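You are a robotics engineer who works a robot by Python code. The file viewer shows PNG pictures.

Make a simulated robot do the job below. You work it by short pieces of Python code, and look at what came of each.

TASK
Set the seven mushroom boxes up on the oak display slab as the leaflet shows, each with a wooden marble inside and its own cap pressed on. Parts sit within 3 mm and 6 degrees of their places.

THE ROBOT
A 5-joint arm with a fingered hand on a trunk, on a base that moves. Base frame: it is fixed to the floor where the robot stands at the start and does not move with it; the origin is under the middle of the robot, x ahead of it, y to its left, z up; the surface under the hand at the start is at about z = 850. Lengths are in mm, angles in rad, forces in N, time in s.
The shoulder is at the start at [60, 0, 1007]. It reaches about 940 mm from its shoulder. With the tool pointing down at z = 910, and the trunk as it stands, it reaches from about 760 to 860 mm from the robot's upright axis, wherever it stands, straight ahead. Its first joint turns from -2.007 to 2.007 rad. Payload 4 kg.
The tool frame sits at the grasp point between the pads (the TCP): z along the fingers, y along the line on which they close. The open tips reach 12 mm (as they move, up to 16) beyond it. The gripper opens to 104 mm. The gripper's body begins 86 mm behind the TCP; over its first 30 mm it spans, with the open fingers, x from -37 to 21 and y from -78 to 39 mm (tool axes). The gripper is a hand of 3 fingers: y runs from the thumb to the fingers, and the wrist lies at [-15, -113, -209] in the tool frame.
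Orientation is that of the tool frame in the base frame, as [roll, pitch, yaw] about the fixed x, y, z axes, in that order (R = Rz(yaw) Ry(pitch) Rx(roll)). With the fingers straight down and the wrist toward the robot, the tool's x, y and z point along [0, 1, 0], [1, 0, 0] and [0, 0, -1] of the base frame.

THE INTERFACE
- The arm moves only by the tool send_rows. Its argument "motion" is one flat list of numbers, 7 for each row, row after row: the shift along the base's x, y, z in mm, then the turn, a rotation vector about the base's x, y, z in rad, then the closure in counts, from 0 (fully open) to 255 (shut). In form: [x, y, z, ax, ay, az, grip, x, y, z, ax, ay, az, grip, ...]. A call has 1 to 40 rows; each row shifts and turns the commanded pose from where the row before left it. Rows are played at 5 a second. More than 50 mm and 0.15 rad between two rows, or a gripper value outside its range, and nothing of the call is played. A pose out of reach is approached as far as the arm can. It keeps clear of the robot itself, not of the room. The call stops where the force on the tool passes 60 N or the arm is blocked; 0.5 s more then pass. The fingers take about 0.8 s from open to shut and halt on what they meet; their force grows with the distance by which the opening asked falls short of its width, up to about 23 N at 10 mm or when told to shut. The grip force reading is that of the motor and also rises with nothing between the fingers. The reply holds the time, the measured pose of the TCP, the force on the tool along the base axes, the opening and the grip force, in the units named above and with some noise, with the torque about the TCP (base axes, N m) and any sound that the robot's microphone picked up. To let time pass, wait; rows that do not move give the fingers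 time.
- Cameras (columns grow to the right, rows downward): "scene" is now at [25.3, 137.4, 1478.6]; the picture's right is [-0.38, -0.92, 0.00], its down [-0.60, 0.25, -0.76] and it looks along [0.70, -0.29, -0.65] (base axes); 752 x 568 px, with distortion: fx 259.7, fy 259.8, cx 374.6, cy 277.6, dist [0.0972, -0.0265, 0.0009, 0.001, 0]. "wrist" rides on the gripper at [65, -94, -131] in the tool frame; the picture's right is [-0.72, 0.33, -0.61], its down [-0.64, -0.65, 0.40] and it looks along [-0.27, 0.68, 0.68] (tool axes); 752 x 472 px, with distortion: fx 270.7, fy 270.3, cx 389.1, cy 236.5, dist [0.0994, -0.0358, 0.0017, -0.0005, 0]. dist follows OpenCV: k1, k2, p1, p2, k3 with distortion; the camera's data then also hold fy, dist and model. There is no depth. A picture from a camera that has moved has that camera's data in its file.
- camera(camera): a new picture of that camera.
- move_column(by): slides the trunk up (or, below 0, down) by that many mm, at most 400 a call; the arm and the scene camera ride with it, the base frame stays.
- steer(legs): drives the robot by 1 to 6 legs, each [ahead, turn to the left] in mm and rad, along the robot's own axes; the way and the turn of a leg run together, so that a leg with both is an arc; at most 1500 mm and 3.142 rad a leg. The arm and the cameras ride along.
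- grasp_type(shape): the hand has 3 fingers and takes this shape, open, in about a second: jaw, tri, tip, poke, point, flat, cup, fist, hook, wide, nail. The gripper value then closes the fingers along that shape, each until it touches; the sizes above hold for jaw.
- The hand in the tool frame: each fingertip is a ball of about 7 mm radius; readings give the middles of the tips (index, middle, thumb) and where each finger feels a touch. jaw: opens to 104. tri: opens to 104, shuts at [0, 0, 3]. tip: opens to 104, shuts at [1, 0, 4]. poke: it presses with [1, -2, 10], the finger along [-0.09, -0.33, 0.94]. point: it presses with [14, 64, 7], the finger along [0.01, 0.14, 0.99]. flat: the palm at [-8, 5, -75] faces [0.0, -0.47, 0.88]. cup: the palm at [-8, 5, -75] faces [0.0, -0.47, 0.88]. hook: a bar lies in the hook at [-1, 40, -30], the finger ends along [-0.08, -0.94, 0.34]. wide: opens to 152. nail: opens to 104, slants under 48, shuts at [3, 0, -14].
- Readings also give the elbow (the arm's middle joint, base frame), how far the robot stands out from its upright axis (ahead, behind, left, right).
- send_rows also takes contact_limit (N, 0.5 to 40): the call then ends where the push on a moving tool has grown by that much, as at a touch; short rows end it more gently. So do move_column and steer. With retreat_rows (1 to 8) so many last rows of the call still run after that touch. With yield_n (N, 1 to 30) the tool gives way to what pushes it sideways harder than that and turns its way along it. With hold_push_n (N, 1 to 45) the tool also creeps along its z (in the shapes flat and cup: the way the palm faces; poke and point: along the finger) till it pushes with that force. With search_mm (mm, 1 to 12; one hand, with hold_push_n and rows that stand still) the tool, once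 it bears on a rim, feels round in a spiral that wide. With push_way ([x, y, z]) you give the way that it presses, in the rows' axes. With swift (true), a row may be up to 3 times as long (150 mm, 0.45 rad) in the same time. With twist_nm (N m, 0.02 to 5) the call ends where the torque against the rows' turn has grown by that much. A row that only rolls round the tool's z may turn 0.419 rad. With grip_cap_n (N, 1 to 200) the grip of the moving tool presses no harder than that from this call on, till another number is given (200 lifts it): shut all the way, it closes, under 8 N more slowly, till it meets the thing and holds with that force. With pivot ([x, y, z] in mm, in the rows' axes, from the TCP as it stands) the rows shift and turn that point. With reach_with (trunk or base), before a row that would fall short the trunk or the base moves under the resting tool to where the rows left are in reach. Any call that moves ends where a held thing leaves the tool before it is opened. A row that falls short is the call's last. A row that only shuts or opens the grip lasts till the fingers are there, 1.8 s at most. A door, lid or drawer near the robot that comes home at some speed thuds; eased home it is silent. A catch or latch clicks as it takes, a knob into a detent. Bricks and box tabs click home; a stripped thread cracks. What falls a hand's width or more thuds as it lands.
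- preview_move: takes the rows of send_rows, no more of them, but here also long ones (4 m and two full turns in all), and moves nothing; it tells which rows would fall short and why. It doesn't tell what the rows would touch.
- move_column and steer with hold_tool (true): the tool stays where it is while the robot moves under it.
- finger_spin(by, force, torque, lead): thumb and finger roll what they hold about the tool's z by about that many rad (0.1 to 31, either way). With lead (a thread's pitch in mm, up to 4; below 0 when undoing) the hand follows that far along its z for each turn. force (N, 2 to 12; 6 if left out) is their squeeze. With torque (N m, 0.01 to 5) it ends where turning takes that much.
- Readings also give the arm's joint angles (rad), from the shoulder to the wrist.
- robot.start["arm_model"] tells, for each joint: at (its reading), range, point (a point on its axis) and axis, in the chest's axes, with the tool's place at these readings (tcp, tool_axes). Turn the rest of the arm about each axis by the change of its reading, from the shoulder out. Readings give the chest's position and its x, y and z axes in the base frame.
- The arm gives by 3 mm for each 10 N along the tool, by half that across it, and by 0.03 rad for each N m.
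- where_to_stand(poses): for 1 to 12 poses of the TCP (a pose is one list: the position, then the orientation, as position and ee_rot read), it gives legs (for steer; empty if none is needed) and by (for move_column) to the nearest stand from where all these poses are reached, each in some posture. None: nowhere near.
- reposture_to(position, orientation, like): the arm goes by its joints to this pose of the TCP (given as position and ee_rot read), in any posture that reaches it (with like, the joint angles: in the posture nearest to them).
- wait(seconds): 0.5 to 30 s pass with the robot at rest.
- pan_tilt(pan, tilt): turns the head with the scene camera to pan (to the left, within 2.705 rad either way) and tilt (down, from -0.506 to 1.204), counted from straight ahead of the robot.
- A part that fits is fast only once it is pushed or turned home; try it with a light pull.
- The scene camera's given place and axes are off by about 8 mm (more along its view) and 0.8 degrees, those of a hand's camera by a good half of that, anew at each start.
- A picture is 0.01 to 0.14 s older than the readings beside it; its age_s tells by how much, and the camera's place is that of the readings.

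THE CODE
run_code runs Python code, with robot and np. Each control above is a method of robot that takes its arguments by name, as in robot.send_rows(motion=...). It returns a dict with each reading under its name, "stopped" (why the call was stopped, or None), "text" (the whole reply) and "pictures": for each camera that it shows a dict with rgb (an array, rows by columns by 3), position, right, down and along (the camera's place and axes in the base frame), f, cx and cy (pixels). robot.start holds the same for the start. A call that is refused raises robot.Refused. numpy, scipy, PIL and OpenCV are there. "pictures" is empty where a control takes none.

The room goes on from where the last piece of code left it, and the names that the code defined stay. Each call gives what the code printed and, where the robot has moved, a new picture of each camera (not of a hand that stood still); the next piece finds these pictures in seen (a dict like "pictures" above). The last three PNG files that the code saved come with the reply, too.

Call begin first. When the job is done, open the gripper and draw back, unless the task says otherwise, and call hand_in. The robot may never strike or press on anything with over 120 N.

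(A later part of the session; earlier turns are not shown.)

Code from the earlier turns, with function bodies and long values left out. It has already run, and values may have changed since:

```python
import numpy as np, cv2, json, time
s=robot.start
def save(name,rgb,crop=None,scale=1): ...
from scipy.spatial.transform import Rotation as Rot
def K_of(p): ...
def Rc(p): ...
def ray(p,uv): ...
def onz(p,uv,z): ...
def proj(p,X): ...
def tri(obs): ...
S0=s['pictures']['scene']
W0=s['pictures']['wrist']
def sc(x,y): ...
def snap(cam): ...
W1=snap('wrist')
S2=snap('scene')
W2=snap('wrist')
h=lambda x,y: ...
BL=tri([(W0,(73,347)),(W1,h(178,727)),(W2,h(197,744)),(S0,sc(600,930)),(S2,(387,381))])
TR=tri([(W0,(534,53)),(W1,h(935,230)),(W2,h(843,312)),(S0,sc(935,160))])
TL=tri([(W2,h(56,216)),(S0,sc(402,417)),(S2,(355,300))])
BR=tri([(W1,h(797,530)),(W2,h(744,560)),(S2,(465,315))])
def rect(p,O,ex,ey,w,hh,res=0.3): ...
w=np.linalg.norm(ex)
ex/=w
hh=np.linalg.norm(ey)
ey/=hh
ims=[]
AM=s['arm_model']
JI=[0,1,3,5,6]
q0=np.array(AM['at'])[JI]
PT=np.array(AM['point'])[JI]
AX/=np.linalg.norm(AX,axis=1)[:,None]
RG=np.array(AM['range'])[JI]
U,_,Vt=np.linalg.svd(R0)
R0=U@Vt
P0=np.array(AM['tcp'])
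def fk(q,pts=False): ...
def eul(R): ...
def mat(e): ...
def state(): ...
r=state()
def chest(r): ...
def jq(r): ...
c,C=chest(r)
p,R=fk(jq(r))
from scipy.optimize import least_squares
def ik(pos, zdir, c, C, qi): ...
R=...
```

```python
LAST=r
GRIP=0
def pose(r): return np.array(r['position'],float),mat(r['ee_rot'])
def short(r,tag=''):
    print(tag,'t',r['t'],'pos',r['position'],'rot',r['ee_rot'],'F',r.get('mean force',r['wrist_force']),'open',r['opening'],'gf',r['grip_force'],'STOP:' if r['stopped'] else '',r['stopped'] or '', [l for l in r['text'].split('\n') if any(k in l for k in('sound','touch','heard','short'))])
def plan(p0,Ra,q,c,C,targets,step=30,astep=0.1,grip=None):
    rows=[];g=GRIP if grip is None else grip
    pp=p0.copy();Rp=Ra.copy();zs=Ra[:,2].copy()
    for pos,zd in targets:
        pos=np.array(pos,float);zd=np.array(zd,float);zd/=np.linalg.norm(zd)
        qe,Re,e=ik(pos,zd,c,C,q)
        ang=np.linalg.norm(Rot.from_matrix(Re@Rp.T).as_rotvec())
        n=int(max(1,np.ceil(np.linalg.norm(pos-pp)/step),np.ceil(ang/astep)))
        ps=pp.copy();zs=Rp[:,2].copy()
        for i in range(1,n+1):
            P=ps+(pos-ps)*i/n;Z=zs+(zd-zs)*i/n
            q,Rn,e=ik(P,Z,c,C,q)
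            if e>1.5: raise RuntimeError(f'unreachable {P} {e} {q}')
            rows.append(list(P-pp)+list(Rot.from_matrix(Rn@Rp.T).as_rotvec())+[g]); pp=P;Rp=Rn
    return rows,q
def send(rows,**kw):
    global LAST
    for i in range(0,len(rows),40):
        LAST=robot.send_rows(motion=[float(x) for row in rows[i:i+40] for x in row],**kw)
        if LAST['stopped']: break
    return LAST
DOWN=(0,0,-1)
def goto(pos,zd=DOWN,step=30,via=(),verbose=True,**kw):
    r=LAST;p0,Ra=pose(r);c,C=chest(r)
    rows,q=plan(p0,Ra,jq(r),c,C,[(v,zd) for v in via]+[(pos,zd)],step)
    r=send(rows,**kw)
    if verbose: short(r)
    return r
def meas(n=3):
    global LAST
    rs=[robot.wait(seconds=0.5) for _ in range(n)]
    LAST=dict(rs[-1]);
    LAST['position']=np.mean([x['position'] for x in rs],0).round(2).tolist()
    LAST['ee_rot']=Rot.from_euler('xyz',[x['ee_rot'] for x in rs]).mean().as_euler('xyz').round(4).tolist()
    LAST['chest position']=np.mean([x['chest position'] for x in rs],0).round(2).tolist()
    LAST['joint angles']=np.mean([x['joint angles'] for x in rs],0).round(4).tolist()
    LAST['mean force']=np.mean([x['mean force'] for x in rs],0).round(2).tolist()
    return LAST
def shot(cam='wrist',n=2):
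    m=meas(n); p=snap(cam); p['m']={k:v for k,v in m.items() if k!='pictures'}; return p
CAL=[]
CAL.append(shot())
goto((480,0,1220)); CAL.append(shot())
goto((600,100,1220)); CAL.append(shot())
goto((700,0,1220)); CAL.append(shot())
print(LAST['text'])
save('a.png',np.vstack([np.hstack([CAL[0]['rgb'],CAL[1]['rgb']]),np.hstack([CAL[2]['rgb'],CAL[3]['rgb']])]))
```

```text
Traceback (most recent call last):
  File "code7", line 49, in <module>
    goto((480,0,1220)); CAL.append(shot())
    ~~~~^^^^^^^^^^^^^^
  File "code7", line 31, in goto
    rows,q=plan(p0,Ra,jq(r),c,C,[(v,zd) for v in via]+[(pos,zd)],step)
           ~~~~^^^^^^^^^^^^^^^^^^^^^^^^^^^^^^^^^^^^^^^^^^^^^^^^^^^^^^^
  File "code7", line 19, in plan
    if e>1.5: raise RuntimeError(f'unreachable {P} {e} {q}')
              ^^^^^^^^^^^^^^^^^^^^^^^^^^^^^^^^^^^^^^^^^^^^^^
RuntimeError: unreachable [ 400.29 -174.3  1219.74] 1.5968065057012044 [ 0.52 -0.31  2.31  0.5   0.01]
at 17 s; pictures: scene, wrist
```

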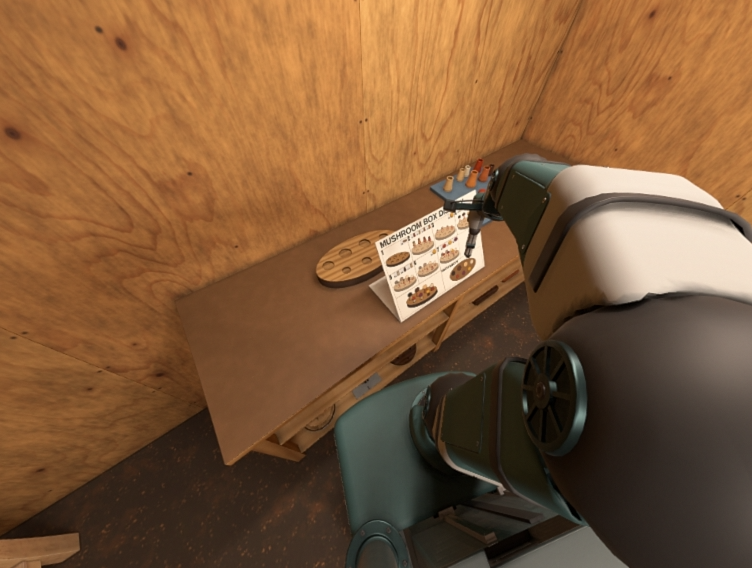

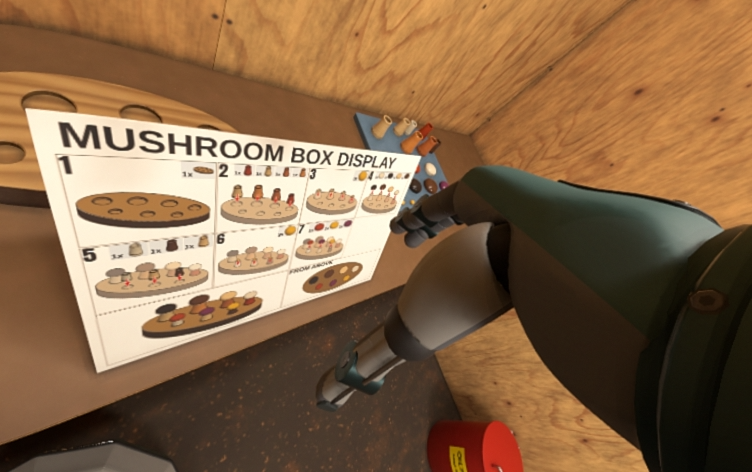

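```python
goto((500,0,1220),via=[(460,-200,1220)]); CAL.append(shot())
goto((600,100,1220)); CAL.append(shot())
goto((700,0,1220)); CAL.append(shot())
print(LAST['text'])
save('a.png',np.vstack([np.hstack([CAL[0]['rgb'],CAL[1]['rgb']]),np.hstack([CAL[2]['rgb'],CAL[3]['rgb']])]))
```

```text
t 19.8 pos [502.5, -0.9, 1222.7] rot [3.138, -0.002, 1.535] F [0.2, -0.1, -0.4] open 103.4 gf 0.1   []
 t 22.3 pos [601.9, 98.1, 1216.6] rot [-3.135, 0.002, 1.726] F [0.5, 0.4, -0.3] open 103.4 gf 0.1   []
 t 24.8 pos [697.8, 2.1, 1221.4] rot [3.137, 0.0, 1.548] F [0.1, 0.4, 0.2] open 103.4 gf 0.0   []
t: 25.8
position: [697.6, 2.5, 1222.0]
ee_rot: [3.137, 0.0, 1.55]
wrist_force: [0.1, -1.0, 0.2]
mean force: [0.12, 0.0, 0.38]
wrist_torque: [0.04, -0.01, 0.01]
opening: 103.4
grip_force: 0.0
shape: jaw
fingertips: [[5.9, 57.8, 2.8], [-10.9, 58.9, 4.2], [-0.1, -58.9, 1.9]]
joint angles: [0.021, 0.424, 0.0, 1.452, 0.0, 0.616, 0.002]
elbow: [231.5, -4.8, 1501.6]
trunk travel left (down, up): [-720.0, 270.0]
robot x, y, heading: [-0.2, -1.7, 0.001]
stands out: [774.0, 286.0, 326.0, 326.0]
chest position: [1.4, 0.6, 1206.4]
chest axes: [[1.0, 0.0, -0.0001], [0.0, 1.0, -0.0001], [0.0001, 0.0001, 1.0]]
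head pan, tilt: [-0.298, 0.901]
at 26 s; pictures: scene, wrist, a.png
```

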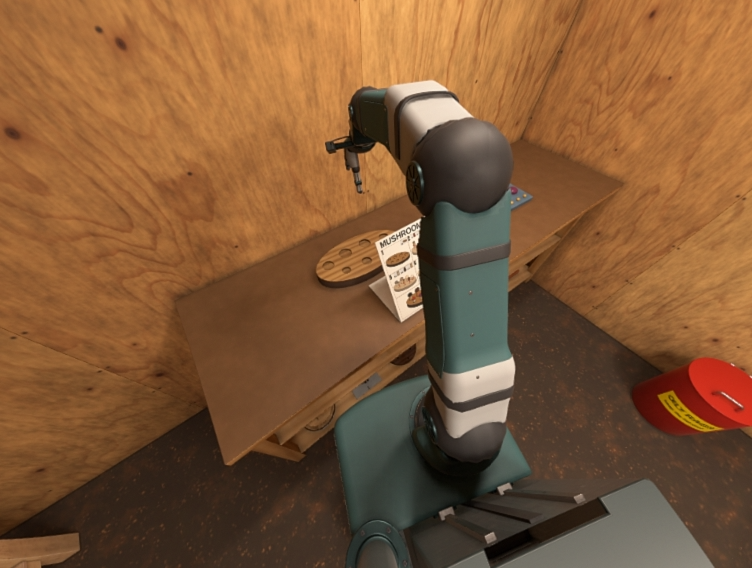

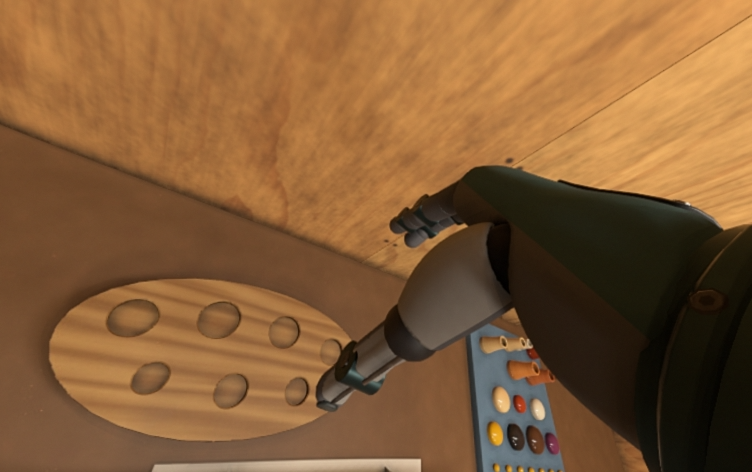

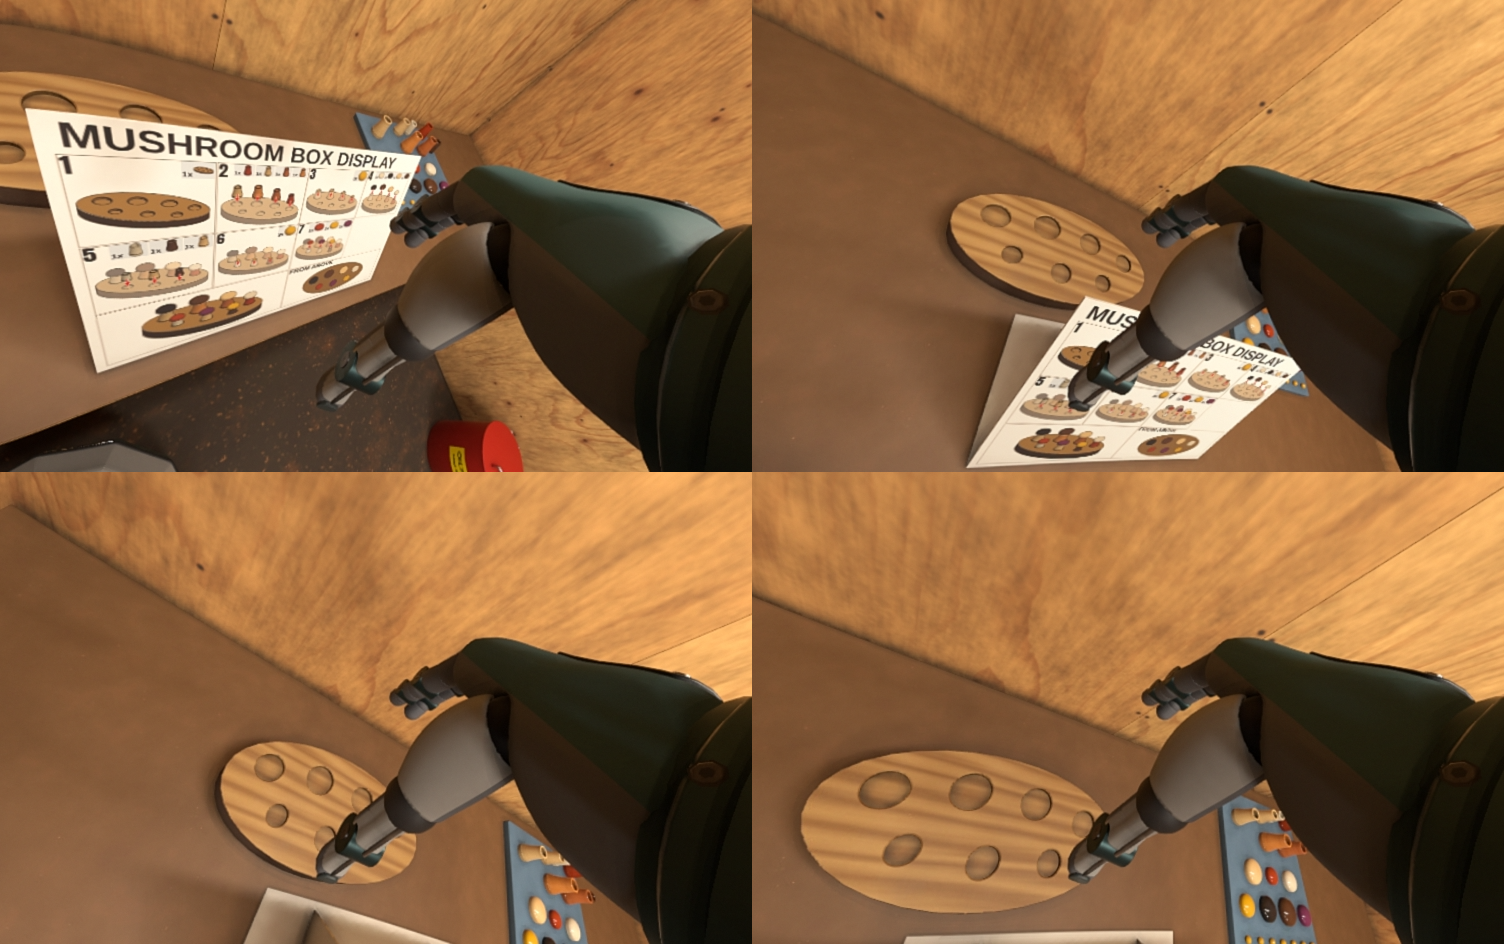

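```python
for i in range(4):
    p=snap('wrist'); print(p['position'],p['right'].round(4).tolist(),p['along'].round(4).tolist())
for p in CAL:
    P,R=pose(p['m']); print(R.T@(p['position']-P), (R.T@Rc(p)).T.ravel())
H0={'A':[(1,(995-752,215)),(2,(269,768-472)),(3,(132,318))],
'B':[(1,(1047-752,227)),(2,(319,780-472)),(3,(219,320))],
'C':[(1,(1090-752,244)),(3,(284,332))],
'D':[(1,(1123-752,264)),(3,(331,352))],
'E':[(1,(1012-752,254)),(2,(277,816-472)),(3,(150,378))],
'F':[(1,(1061-752,273)),(3,(230,391))],
'G':[(1,(1103-752,283)),(3,(296,391))]}
for k,o in H0.items(): print(k,tri([(CAL[i],uv) for i,uv in o]))
print('TL',tri([(CAL[0],(26,108)),(CAL[1],(1086-752,297))]))
print('TR',tri([(CAL[0],(421,156)),(CAL[1],(1301-752,364))]))
print('BL',tri([(CAL[0],(97,372)),(CAL[1],(967-752,467))]))
print('BR',tri([(CAL[0],(372,280)),(CAL[1],(1198-752,458))]))
print('backL',tri([(CAL[1],(1016-752,315)),(CAL[2],(268,889-472)),(CAL[3],(153,464))]))
print('backR',onz(CAL[3],(420,459),850))
print('trayL',tri([(CAL[0],(355,114)),(CAL[2],(505,821-472))]))
```

```text
[ 604.3   69.9 1352. ] [0.3071, -0.7267, 0.6144] [0.6809, -0.2832, -0.6755]
[ 604.3   69.9 1352. ] [0.3071, -0.7267, 0.6144] [0.6809, -0.2832, -0.6755]
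[ 604.3   69.9 1352. ] [0.3071, -0.7267, 0.6144] [0.6809, -0.2832, -0.6755]
[ 604.3   69.9 1352. ] [0.3071, -0.7267, 0.6144] [0.6809, -0.2832, -0.6755]
[  64.15  -93.65 -130.61] [-0.72  0.33 -0.61 -0.64 -0.65  0.4  -0.27  0.68  0.68]
[  64.53  -92.39 -131.9 ] [-0.72  0.33 -0.61 -0.64 -0.65  0.4  -0.27  0.68  0.68]
[  65.24  -95.47 -131.78] [-0.72  0.33 -0.61 -0.64 -0.65  0.4  -0.27  0.68  0.68]
[  65.4   -94.15 -130.43] [-0.72  0.33 -0.61 -0.64 -0.65  0.4  -0.27  0.68  0.68]
A (array([677.42, 134.1 , 897.21]), [array([-0.1,  0.5]), array([ 0.6, -1. ]), array([-0.6,  0.8])])
B (array([720.55,  58.6 , 895.28]), [array([-0.6,  0.3]), array([ 0.9, -0.4]), array([-0.4,  0.1])])
C (array([749.95, -27.97, 897.3 ]), [array([-0.4, -0.2]), array([0.5, 0.3])])
D (array([ 762.93, -114.8 ,  895.53]), [array([-0.4, -0.2]), array([0.5, 0.3])])
E (array([636.2 ,  73.44, 896.75]), [array([-0.5,  0.3]), array([ 0.7, -1.1]), array([-0.2,  1.1])])
F (array([658.33, -10.59, 897.72]), [array([-0.6, -0.3]), array([0.8, 0.4])])
G (array([691.85, -90.73, 899.05]), [array([-0.8, -0.4]), array([1.1, 0.5])])
TL (array([ 535.18,   -7.52, 1111.5 ]), [array([ 0.6, -0.7]), array([-0.5,  0.4])])
TR (array([ 673.66, -410.48, 1106.9 ]), [array([-1.3,  1.6]), array([ 2. , -0.8])])
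BL (array([393.13, -57.17, 850.73]), [array([ 0.7, -1. ]), array([-0.9,  0.9])])
BR (array([ 532.35, -471.67,  839.74]), [array([ 0.3, -0.6]), array([-0.6,  0.7])])
backL (array([573.28,   5.99, 853.87]), [array([-1. , -0.5]), array([-0.1, -1.4]), array([1.7, 2.3])])
backR [[ 709.31 -391.21  850.  ]]
trayL (array([1061.88, -464.16,  857.31]), [array([-0.2,  0.3]), array([ 0.4, -0.1])])
at 26 s; pictures: none, as the robot has not moved
```

```python
A=[];B=[];Q=[]
for i in range(10):
    r=robot.wait(seconds=0.5); p=robot.camera(camera='wrist')['pictures']['wrist']
    P,R=pose(r); A.append(np.r_[P,Rot.from_matrix(R@mat([np.pi,0,1.55]).T).as_rotvec()*1000, r['chest position']]); B.append(np.r_[p['position'],R.T@(p['position']-P),p['along']*1000]); Q.append(jq(r))
A=np.array(A);B=np.array(B);Q=np.array(Q)
print(A.mean(0),A.std(0));print(B.mean(0),B.std(0));print(Q.mean(0)*1000,Q.std(0)*1000)
LAST=r
for d in [(2,0,0),(2,0,0),(-2,0,0),(-2,0,0),(0,2,0),(0,2,0),(0,-2,0),(0,-2,0),(0,0,2),(0,0,-2),(0,0,0)]:
    r=send([list(d)+[0,0,0,0]]); m=meas(4); print(d,m['position'],m['ee_rot'],m['joint angles'])
```

```text
[ 697.6     2.5  1222.     -0.1    -4.59    0.      1.4     0.6  1206.4 ] [0. 0. 0. 0. 0. 0. 0. 0. 0.]
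[ 604.3    69.9  1352.     65.45  -94.08 -130.43  680.9  -283.2  -675.44] [0.   0.   0.   0.   0.   0.   0.   0.   0.05]
[  21.  424. 1452.  616.    2.] [0. 0. 0. 0. 0.]
(2, 0, 0) [700.3, 1.3, 1223.1] [3.135, -0.001, 1.548] [0.023, 0.433, 0.0, 1.435, 0.0, 0.625, 0.0]
(2, 0, 0) [703.12, 1.7, 1222.78] [3.137, -0.001, 1.55] [0.021, 0.436, 0.0, 1.429, 0.0, 0.627, 0.002]
(-2, 0, 0) [700.95, 1.85, 1222.95] [3.136, -0.001, 1.548] [0.021, 0.433, 0.0, 1.435, 0.0, 0.623, 0.0]
(-2, 0, 0) [698.4, 1.3, 1220.97] [3.136, -0.001, 1.548] [0.023, 0.426, 0.0, 1.447, 0.0, 0.618, 0.0]
(0, 2, 0) [699.72, 3.5, 1220.7] [3.136, -0.001, 1.55] [0.017, 0.426, 0.0, 1.447, 0.0, 0.618, 0.003]
(0, 2, 0) [698.1, 5.5, 1220.8] [3.136, -0.003, 1.551] [0.016, 0.428, 0.0, 1.443, 0.0, 0.62, 0.005]
(0, -2, 0) [698.9, 3.38, 1221.82] [3.136, -0.001, 1.55] [0.017, 0.428, 0.0, 1.445, 0.0, 0.618, 0.003]
(0, -2, 0) [699.4, 2.8, 1221.9] [3.136, 0.001, 1.55] [0.021, 0.429, 0.0, 1.442, 0.0, 0.621, 0.002]
(0, 0, 2) [698.0, 2.0, 1224.7] [3.137, 0.0, 1.548] [0.021, 0.424, 0.0, 1.442, 0.0, 0.625, 0.0]
(0, 0, -2) [699.12, 1.18, 1223.0] [3.137, 0.0, 1.548] [0.023, 0.428, 0.0, 1.443, 0.0, 0.621, -0.002]
(0, 0, 0) [699.12, 1.2, 1223.0] [3.137, 0.0, 1.548] [0.023, 0.428, 0.0, 1.443, 0.0, 0.621, -0.002]
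at 60 s; pictures: scene, wrist
```

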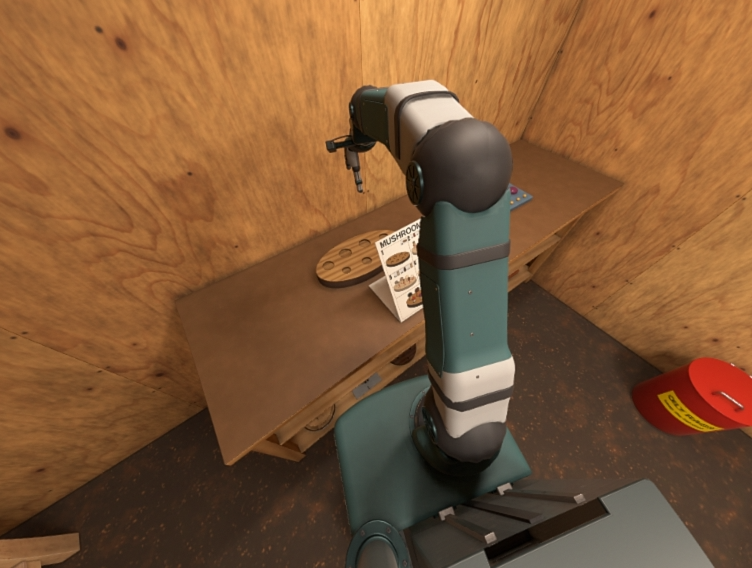

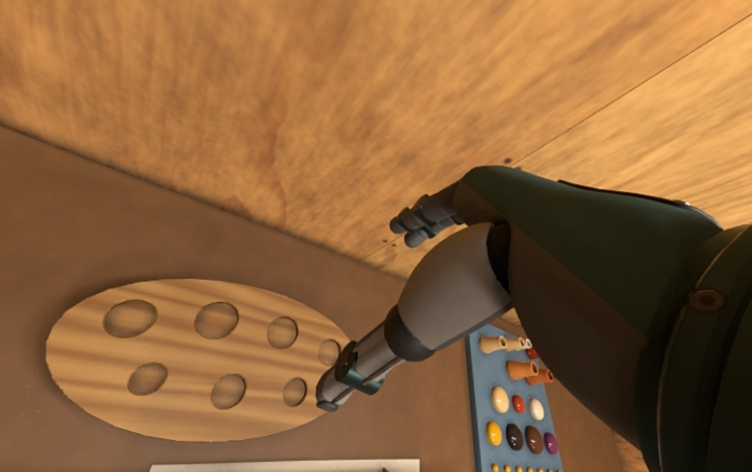

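```python
def shot(cam='wrist'):
    global LAST
    m=robot.wait(seconds=0.5); LAST=m; p=snap(cam); p['m']={k:v for k,v in m.items() if k!='pictures'}; return p
NB=np.array([0.946,0.324,0]);NB/=np.linalg.norm(NB);AB=np.array([NB[1],-NB[0],0])
def ad(P): P=np.array(P,float); return np.stack([P@AB,P@NB,P[...,2]],-1)
def xy(a,d,z): return a*AB+d*NB+np.array([0,0,z])
def zdir(tau,side=0,P=None):
    # tau>0: fingers lean toward the robot (wrist farther out); side>0: fingers lean to the left
    c,C=chest(LAST); sh=c+C@PT[0]; u=np.array(P,float)-sh; u[2]=0; u/=np.linalg.norm(u); l=np.array([-u[1],u[0],0])
    z=-np.tan(np.radians(tau))*u+np.tan(np.radians(side))*l+np.array([0,0,-1.]); return z/np.linalg.norm(z)
CAL.append(shot())
for P,tau,side in [((700,-60,1210),0,0),((690,0,1200),15,-15),((690,30,1200),20,15),((640,120,1180),10,-20),((640,150,1100),0,0),((660,140,1060),18,-20),((660,110,1050),18,5),((700,110,1040),0,0),((620,200,1050),5,-25),((560,150,1100),0,-10)]:
    goto(P,zdir(tau,side,P)); CAL.append(shot())
def mosaic(ps,nc=3,scale=1,name='a.png'):
    ims=[p['rgb'] if isinstance(p,dict) else p for p in ps]
    while len(ims)%nc: ims.append(np.zeros_like(ims[0]))
    save(name,np.vstack([np.hstack(ims[i:i+nc]) for i in range(0,len(ims),nc)]),None,scale)
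mosaic(CAL[5:],3,0.7)
```

```text
t 61.8 pos [699.9, -57.7, 1209.8] rot [-3.138, -0.001, 1.452] F [-0.2, 0.2, 0.0] open 103.4 gf 0.1   []
 t 64.0 pos [690.0, -3.8, 1202.6] rot [-2.806, 0.139, 1.98] F [0.0, 0.1, -0.1] open 103.4 gf 0.1   []
 t 66.7 pos [690.7, 30.7, 1199.1] rot [-2.722, -0.092, 1.194] F [-1.4, 0.3, -0.3] open 103.4 gf 0.0   []
 t 70.0 pos [639.0, 121.9, 1178.4] rot [-2.822, 0.211, 2.342] F [0.6, 0.0, -0.4] open 103.4 gf 0.0   []
 t 72.3 pos [638.8, 151.4, 1101.4] rot [-3.14, 0.001, 1.802] F [0.3, -0.4, 0.6] open 103.8 gf 0.1   []
 t 74.8 pos [659.4, 137.5, 1059.1] rot [-2.703, 0.132, 2.362] F [0.4, -1.0, 0.8] open 103.8 gf 0.1   []
 t 77.3 pos [660.5, 110.7, 1050.0] rot [-2.827, -0.039, 1.601] F [-0.5, -0.1, 0.3] open 103.8 gf 0.1   []
 t 79.0 pos [701.0, 110.5, 1039.0] rot [3.139, 0.0, 1.719] F [0.0, -0.7, 0.3] open 103.8 gf 0.1   []
 t 81.8 pos [619.9, 199.1, 1050.5] rot [-2.782, 0.271, 2.672] F [1.0, 0.5, 0.5] open 103.8 gf 0.1   []
 t 84.2 pos [559.7, 150.1, 1101.5] rot [-3.105, 0.17, 2.09] F [0.0, -0.7, 1.0] open 103.8 gf 0.0   []
at 85 s; pictures: scene, wrist, a.png
```

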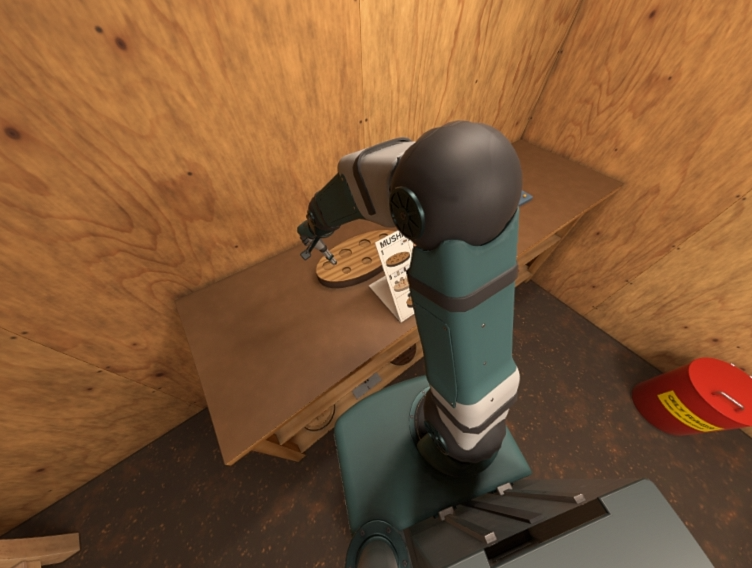

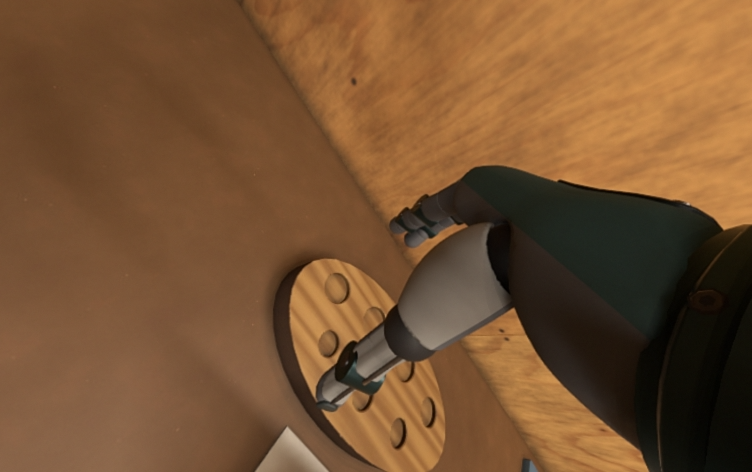

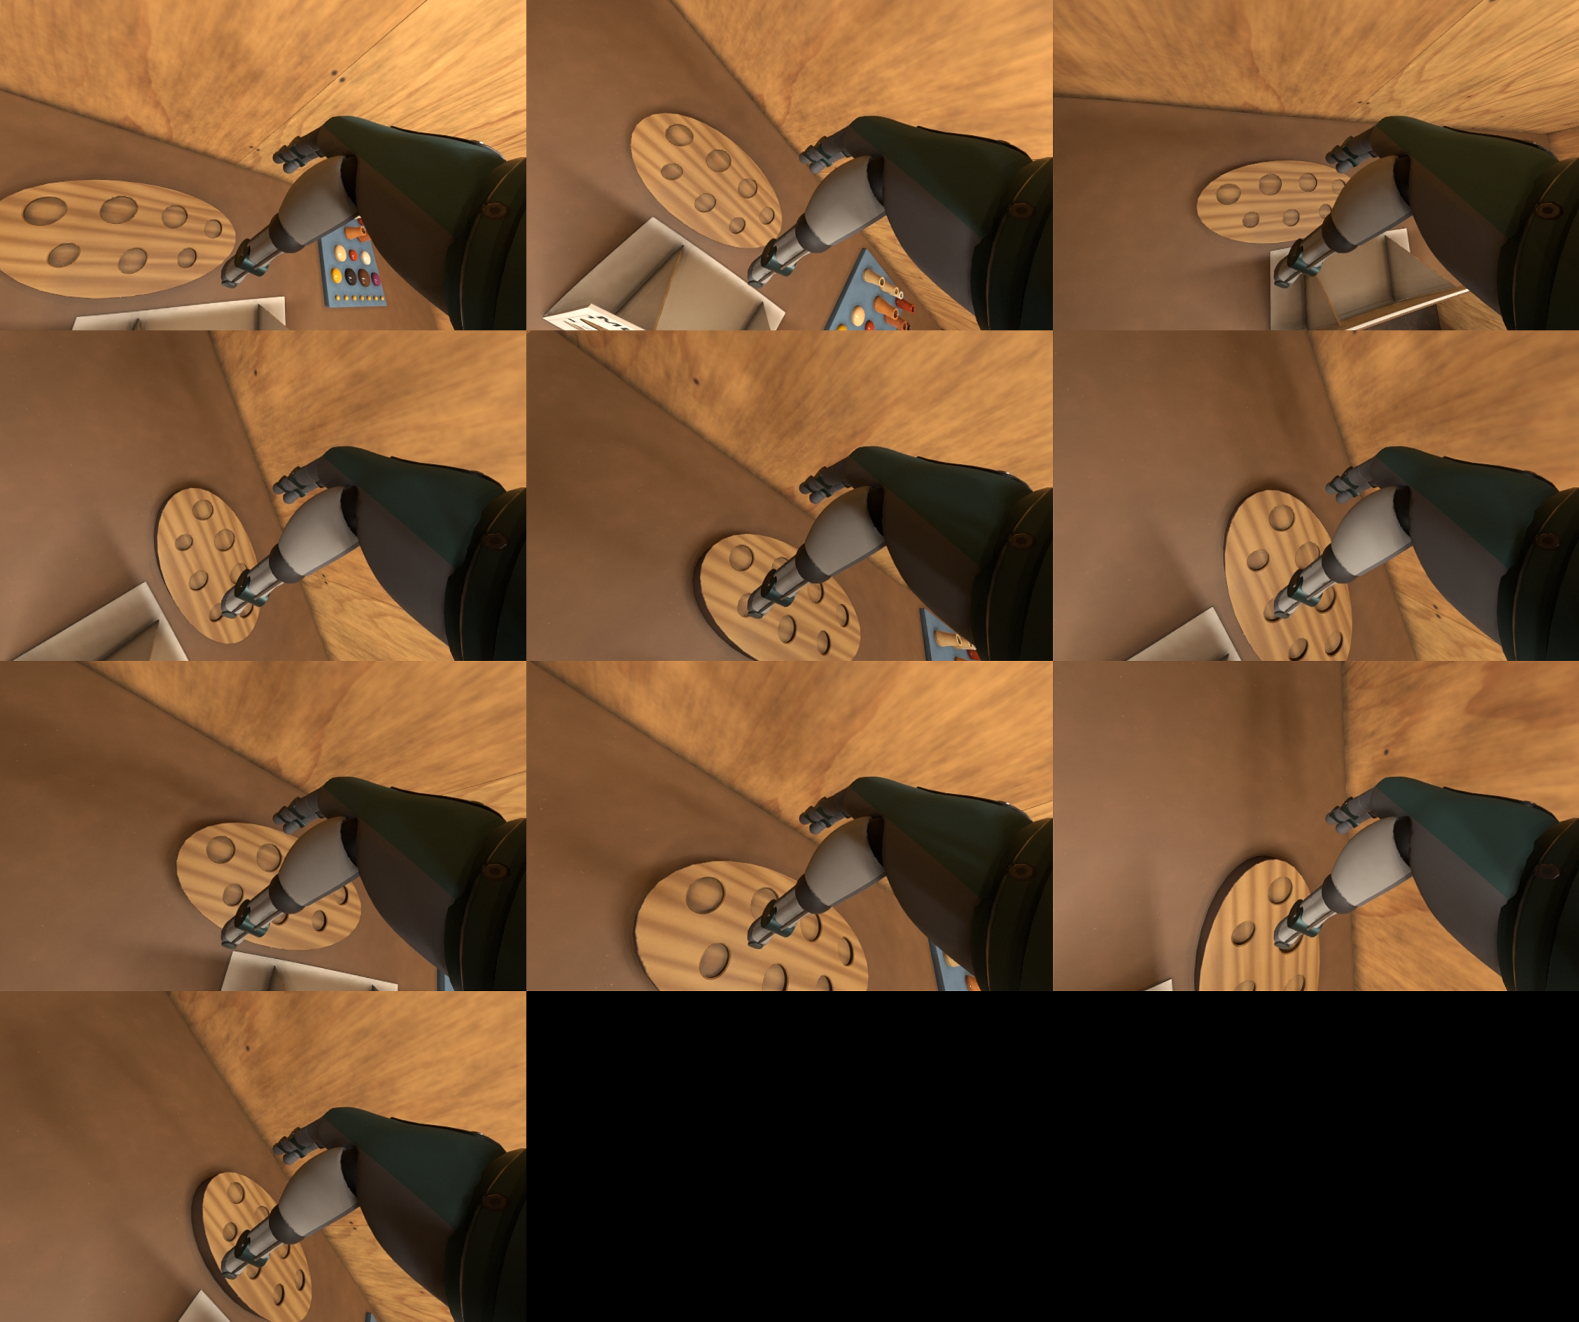

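```python
HANDPOLY=np.array([(752,218),(690,195),(560,172),(500,160),(470,163),(455,180),(420,192),(385,218),(388,238),(410,252),(416,262),(398,290),(382,314),(345,338),(330,365),(312,385),(313,408),(335,415),(355,398),(378,398),(392,368),(425,364),(440,350),(508,318),(535,368),(590,425),(635,455),(640,472),(752,472)])
HM=np.ones((472,752),np.uint8); cv2.fillPoly(HM,[HANDPOLY.astype(np.int32)],0)
def ortho(p,a0,a1,d0,d1,z,res=0.5,mask=None):
    As=np.arange(a0,a1,res);Ds=np.arange(d1,d0,-res)
    X=As[None,:,None]*AB+Ds[:,None,None]*NB+np.array([0,0,z])
    Xf=X.reshape(-1,3); cc=(Xf-p['position'])@Rc(p)
    uv=proj(p,Xf); bad=(cc[:,2]<1)|(np.hypot(cc[:,0],cc[:,1])>1.75*cc[:,2]); uv[bad]=-100
    uv=uv.reshape(len(Ds),len(As),2).astype(np.float32)
    im=cv2.remap(p['rgb'],uv[...,0],uv[...,1],cv2.INTER_CUBIC)
    m=np.ones(p['rgb'].shape[:2],np.uint8) if mask is None else mask.copy()
    m[:2]=0;m[-2:]=0;m[:,:2]=0;m[:,-2:]=0
    mm=cv2.remap(m,uv[...,0],uv[...,1],cv2.INTER_NEAREST)
    return im,mm
os_=[ortho(p,10,440,540,780,896,0.8,HM) for p in CAL[1:]]
mosaic([o[0]*o[1][...,None] for o in os_],3)
```

```text
at 85 s; pictures: a.png
```

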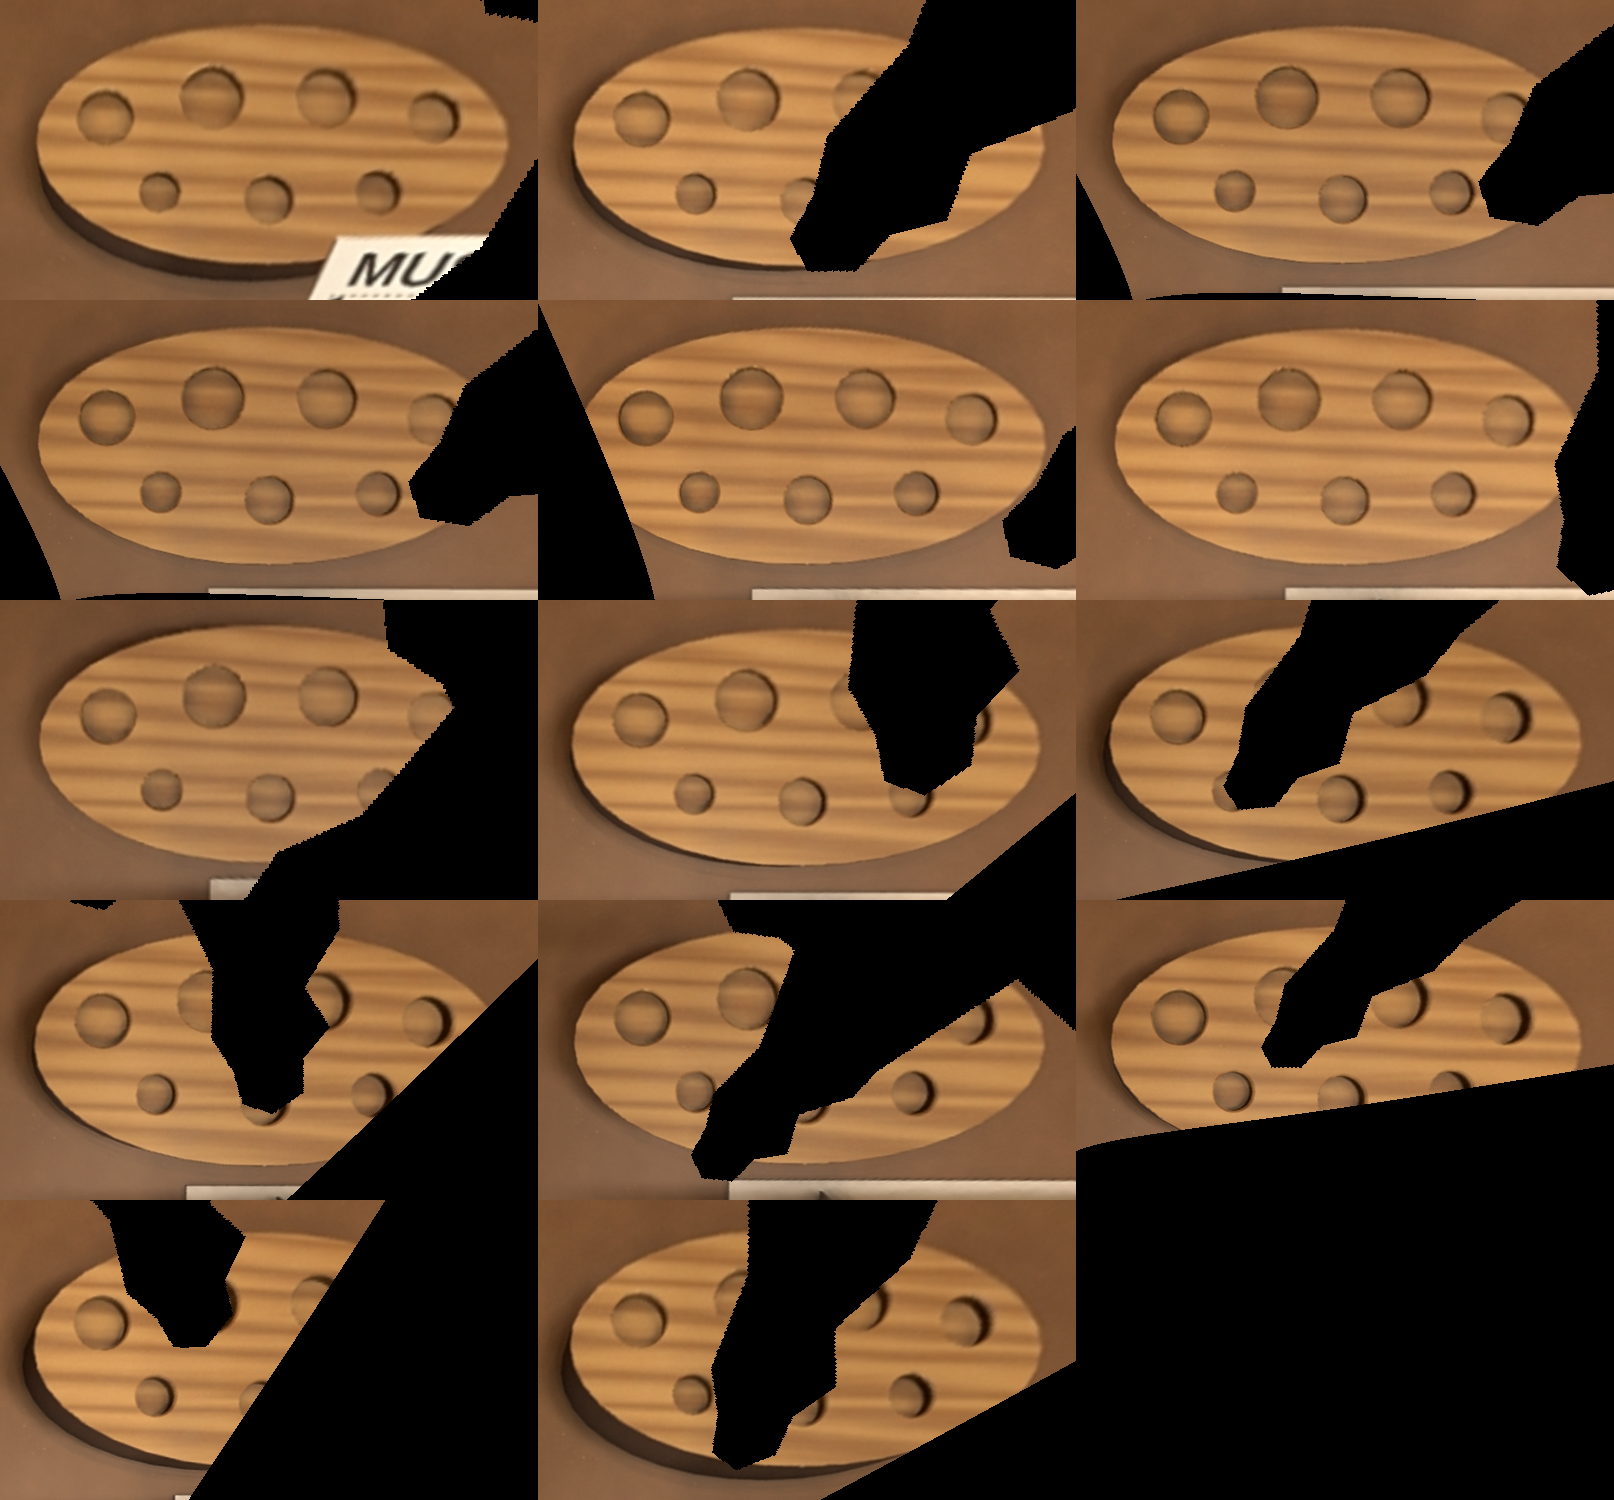

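```python
from scipy.ndimage import map_coordinates, gaussian_filter
from scipy.sparse import lil_matrix
def nom_mount(p):
    P,R=pose(p['m']); return R.T@(p['position']-P), R.T@Rc(p)
ms=[nom_mount(p) for p in CAL]
MT0=np.mean([m[0] for m in ms],0); MR0=Rot.from_matrix([m[1] for m in ms]).mean().as_matrix()
print(MT0,np.std([m[0] for m in ms],0),np.std([Rot.from_matrix(m[1]@MR0.T).as_rotvec() for m in ms],0)*1000)
HE=np.zeros(6)
def camof(p,he=None,dp=None,P=None,R=None):
    he=HE if he is None else he
    if P is None: P,R=pose(p['m'])
    if dp is not None: P=P+dp[:3]; R=Rot.from_rotvec(dp[3:]/1000).as_matrix()@R
    Rm=R@Rot.from_rotvec(he[3:]/1000).as_matrix()@MR0
    q=dict(p); q['position']=P+R@(MT0+he[:3]); q['right'],q['down'],q['along']=Rm.T; q['P']=P;q['R']=R
    return q
def gray(p):
    if 'g' not in p: p['g']=np.log(p['rgb'].astype(float)@np.array([.5,.4,.1])+8)
    return p['g']
def find_edges(p,uv,nrm,pol,rng,mask,img=None,thr=0.03):
    # nrm: image normals; pol=+1: brighter along +nrm
    g=gray(p) if img is None else img
    ts=np.arange(-rng-1,rng+1.01,0.25)
    S=uv[:,None,:]+ts[None,:,None]*nrm[:,None,:]
    tg=np.c_[-nrm[:,1],nrm[:,0]]
    v=sum(map_coordinates(g,[S[...,1]+k*tg[:,1:2],S[...,0]+k*tg[:,0:1]],order=1,mode='nearest') for k in(-0.7,0,0.7))/3
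    m=map_coordinates(mask,[S[...,1],S[...,0]],order=0,cval=0).min(1)>0
    d=(v[:,4:]-v[:,:-4]); d=np.abs(d) if pol==0 else d*pol; tt=ts[2:-2]
    from scipy.ndimage import gaussian_filter1d
    d=gaussian_filter1d(d,1.5,axis=1)
    i=d.argmax(1); ok=m&(i>0)&(i<len(tt)-1)&(d.max(1)>thr)
    i=np.clip(i,1,len(tt)-2); k=np.arange(len(i)); a,b,c=d[k,i-1],d[k,i],d[k,i+1]
    off=tt[i]+0.25*0.5*(a-c)/np.minimum(a-2*b+c,-1e-9)
    return uv+off[:,None]*nrm,ok
# slab params: z, ea,ed,eA,eB,eang, 7x(a,d,r)
HN='ABCDEFG'
px=lambda x,y:(10+x*.8,780-y*.8)
SL=np.r_[896,px(274,145),188,95,0,np.ravel([[*px(*c),r*.8] for c,r in [((106,118),27.5),((212,98),31),((326,98),29.5),((433,118),25.5),((160,192),20.5),((268,200),24),((377,193),22)]])]
def slab_pts(SL,ne=120,nh=36):
    z=SL[0];out=[];nr=[];pol=[];idx=[]
    t=np.linspace(0,2*np.pi,ne,endpoint=False);ca,sa=np.cos(SL[5]/1000),np.sin(SL[5]/1000)
    Rm=np.array([[ca,-sa],[sa,ca]])
    e=np.c_[SL[3]*np.cos(t),SL[4]*np.sin(t)]@Rm.T+SL[1:3]; n=np.c_[np.cos(t)/SL[3],np.sin(t)/SL[4]]@Rm.T; n/=np.linalg.norm(n,axis=1)[:,None]
    out.append(e);nr.append(-n);idx+= [-1]*ne
    t=np.linspace(0,2*np.pi,nh,endpoint=False)
    for k in range(7):
        a,d,r=SL[6+3*k:9+3*k]; n=np.c_[np.cos(t),np.sin(t)]; out.append(np.array([a,d])+r*n); nr.append(n); idx+=[k]*nh
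    o=np.vstack(out);n=np.vstack(nr)
    return o[:,:1]*AB+o[:,1:]*NB+[0,0,z], n[:,:1]*AB+n[:,1:]*NB, np.array(idx)
def normals(c,X,N):
    T=np.cross(N,[0,0,1.]); uv=proj(c,X); t=proj(c,X+0.1*T)-uv; t/=np.linalg.norm(t,axis=1)[:,None]
    n=np.c_[-t[:,1],t[:,0]]; sg=np.sign(((proj(c,X+0.1*N)-uv)*n).sum(1)); return uv,n*sg[:,None]
def infov(c,X):
    cc=(X-c['position'])@Rc(c); return (cc[:,2]>1)&(np.hypot(cc[:,0],cc[:,1])<1.6*cc[:,2])
V=CAL[1:]; DP=np.zeros((len(V),6))
def bundle(V,SL,HE,DP,rng,masks=None):
    X,N,idx=slab_pts(SL); obs=[]
    for i,p in enumerate(V):
        c=camof(p,HE,DP[i]); uv,n=normals(c,X,N); e,ok=find_edges(p,uv,n,1,rng,HM if masks is None else masks[i]); ok&=infov(c,X); obs.append((e[ok],n[ok],ok))
    ns=len(SL)
    def f(x):
        sl=x[:ns];he=x[ns:ns+6];dp=x[ns+6:].reshape(-1,6);X,_,_=slab_pts(sl);res=[]
        for i,p in enumerate(V):
            e,n,ok=obs[i]; r=((proj(camof(p,he,dp[i]),X[ok])-e)*n).sum(1)/0.6
            res.append(np.sign(r)*np.sqrt(np.log1p(r*r)))
        return np.r_[np.concatenate(res),(dp/np.array([.7,.7,.7,2,2,2])).ravel(),he/np.array([5,5,5,10,10,10])]
    o=least_squares(f,np.r_[SL,HE,DP.ravel()],max_nfev=12)
    x=o.x; cov=np.linalg.inv(o.jac.T@o.jac)
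    print('n',sum(len(a[0]) for a in obs),'rms',np.sqrt(np.mean(o.fun**2)),'HE',x[ns:ns+6],'+-',np.sqrt(np.diag(cov))[ns:ns+6])
    return x[:ns],x[ns:ns+6],x[ns+6:].reshape(-1,6)
for rng in (5,3,2): SL,HE,DP=bundle(V,SL,HE,DP,rng)
print(SL[:6]);print(SL[6:].reshape(7,3));print(DP)
```

```text
[  64.48  -93.72 -131.32] [0.72 0.74 0.82] [1.32 0.75 1.19]
n 3872 rms 0.6941609271781711 HE [-2.66 -0.88 -5.64  3.51  5.01  3.49] +- [0.73 0.96 1.36 1.57 1.26 2.36]
n 3958 rms 0.6628127835648943 HE [-2.29 -1.08 -5.32  3.63  3.89  2.73] +- [0.73 0.95 1.36 1.55 1.25 2.35]
n 3977 rms 0.6607487190779091 HE [-2.24 -1.   -5.37  3.82  3.84  2.98] +- [0.73 0.95 1.36 1.54 1.25 2.35]
[893.39 227.83 663.46 190.01  97.42 -12.37]
[[ 94.41 685.69  22.61]
 [180.9  700.97  25.72]
 [273.16 700.62  24.28]
 [359.29 683.65  20.83]
 [138.04 625.21  16.69]
 [226.19 618.48  19.76]
 [314.64 623.36  17.9 ]]
[[-0.13 -0.32 -0.31 -0.28  0.61 -1.03]
 [-0.2   0.71  0.47  0.41 -0.24 -0.15]
 [ 0.08  0.03  0.17 -1.12 -1.18 -0.51]
 [ 0.07 -0.29  0.24 -2.1  -0.86  0.08]
 [-0.19  0.06  0.01 -0.61 -0.21  0.97]
 [-0.53  0.39 -0.44 -0.16  1.06  0.37]
 [-0.36  0.54 -0.27  0.47  0.06 -0.82]
 [ 0.41 -0.47  0.2  -0.54  0.25 -2.02]
 [ 0.15 -0.23 -0.16  0.35  0.22 -0.63]
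 [ 0.28  0.6   0.63  1.63 -0.7   0.07]
 [ 0.82 -0.42 -0.22  1.01  1.36 -1.38]
 [ 0.37  0.19  0.14  2.39  0.32  0.63]
 [-0.52  0.19 -0.07 -0.49 -1.56  3.28]
 [-0.24 -0.98 -0.38 -0.43  1.77  0.67]]
at 85 s; pictures: none, as the robot has not moved
```

```python
def overlay(c,curves=(),crop=None,scale=3,pts=()):
    im=c['rgb']; x0,y0,x1,y1=crop if crop is not None else (0,0,im.shape[1],im.shape[0])
    im=cv2.resize(im[y0:y1,x0:x1],None,fx=scale,fy=scale,interpolation=cv2.INTER_CUBIC).copy()
    cols=[(0,255,0),(0,255,255),(255,0,255),(255,255,0),(255,0,0),(0,128,255),(255,255,255)]
    for k,X in enumerate(curves):
        X=np.array(X,float).reshape(-1,3); X=X[infov(c,X)]
        for u in (proj(c,X)-[x0,y0]+.5)*scale-.5: cv2.circle(im,(int(round(u[0])),int(round(u[1]))),1,cols[k%7],-1)
    return im
def sphere(c,X,r,n=30):
    X=np.array(X,float);d=X-c['position'];d/=np.linalg.norm(d);u=np.cross(d,[0.1,0.2,1]);u/=np.linalg.norm(u);v=np.cross(d,u)
    t=np.linspace(0,2*np.pi,n,endpoint=False);return X+r*(np.cos(t)[:,None]*u+np.sin(t)[:,None]*v)
def circ(X,r,n=40):
    t=np.linspace(0,2*np.pi,n,endpoint=False);return np.array(X,float)+r*np.c_[np.cos(t),np.sin(t),0*t]
def tips(c): return [c['P']+c['R']@np.array(t) for t in c['m']['fingertips']]
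def bright(im,g=0.6): return (255*(im/255.)**g).astype(np.uint8)
c=camof(CAL[2]); 
save('a.png',bright(overlay(c,[sphere(c,t,7) for t in tips(c)],(290,190,470,430),5)))
C_=[camof(p) for p in CAL]
print('TL',ad(tri([(C_[0],(26,108)),(C_[1],(1086-752,297))])[0]))
print('TR',ad(tri([(C_[0],(421,156)),(C_[1],(1301-752,364))])[0]))
print('BL',ad(tri([(C_[0],(97,372)),(C_[1],(967-752,467))])[0]))
print('edge',ad(onz(C_[0],[(0,443),(200,365),(400,285)],850)))
print('wall',ad(onz(C_[3],[(0,124),(200,200),(380,270)],850)))
save('b.png',overlay(C_[0],[],(0,250,450,472),3))
save('c.png',bright(np.hstack([ims[1]['rgb'][280:568,300:752],ims[2]['rgb'][280:568,250:600]])),None,2)
```

```text
TL [ 180.03  499.85 1119.02]
TR [ 602.91  499.02 1111.96]
BL [179.33 350.8  859.68]
edge [[ 97.49 314.53 850.  ]
 [271.46 314.26 850.  ]
 [689.27 311.1  850.  ]]
wall [[-145.    896.29  850.  ]
 [  87.08  897.22  850.  ]
 [ 475.81  893.63  850.  ]]
at 85 s; pictures: a.png, b.png, c.png
```

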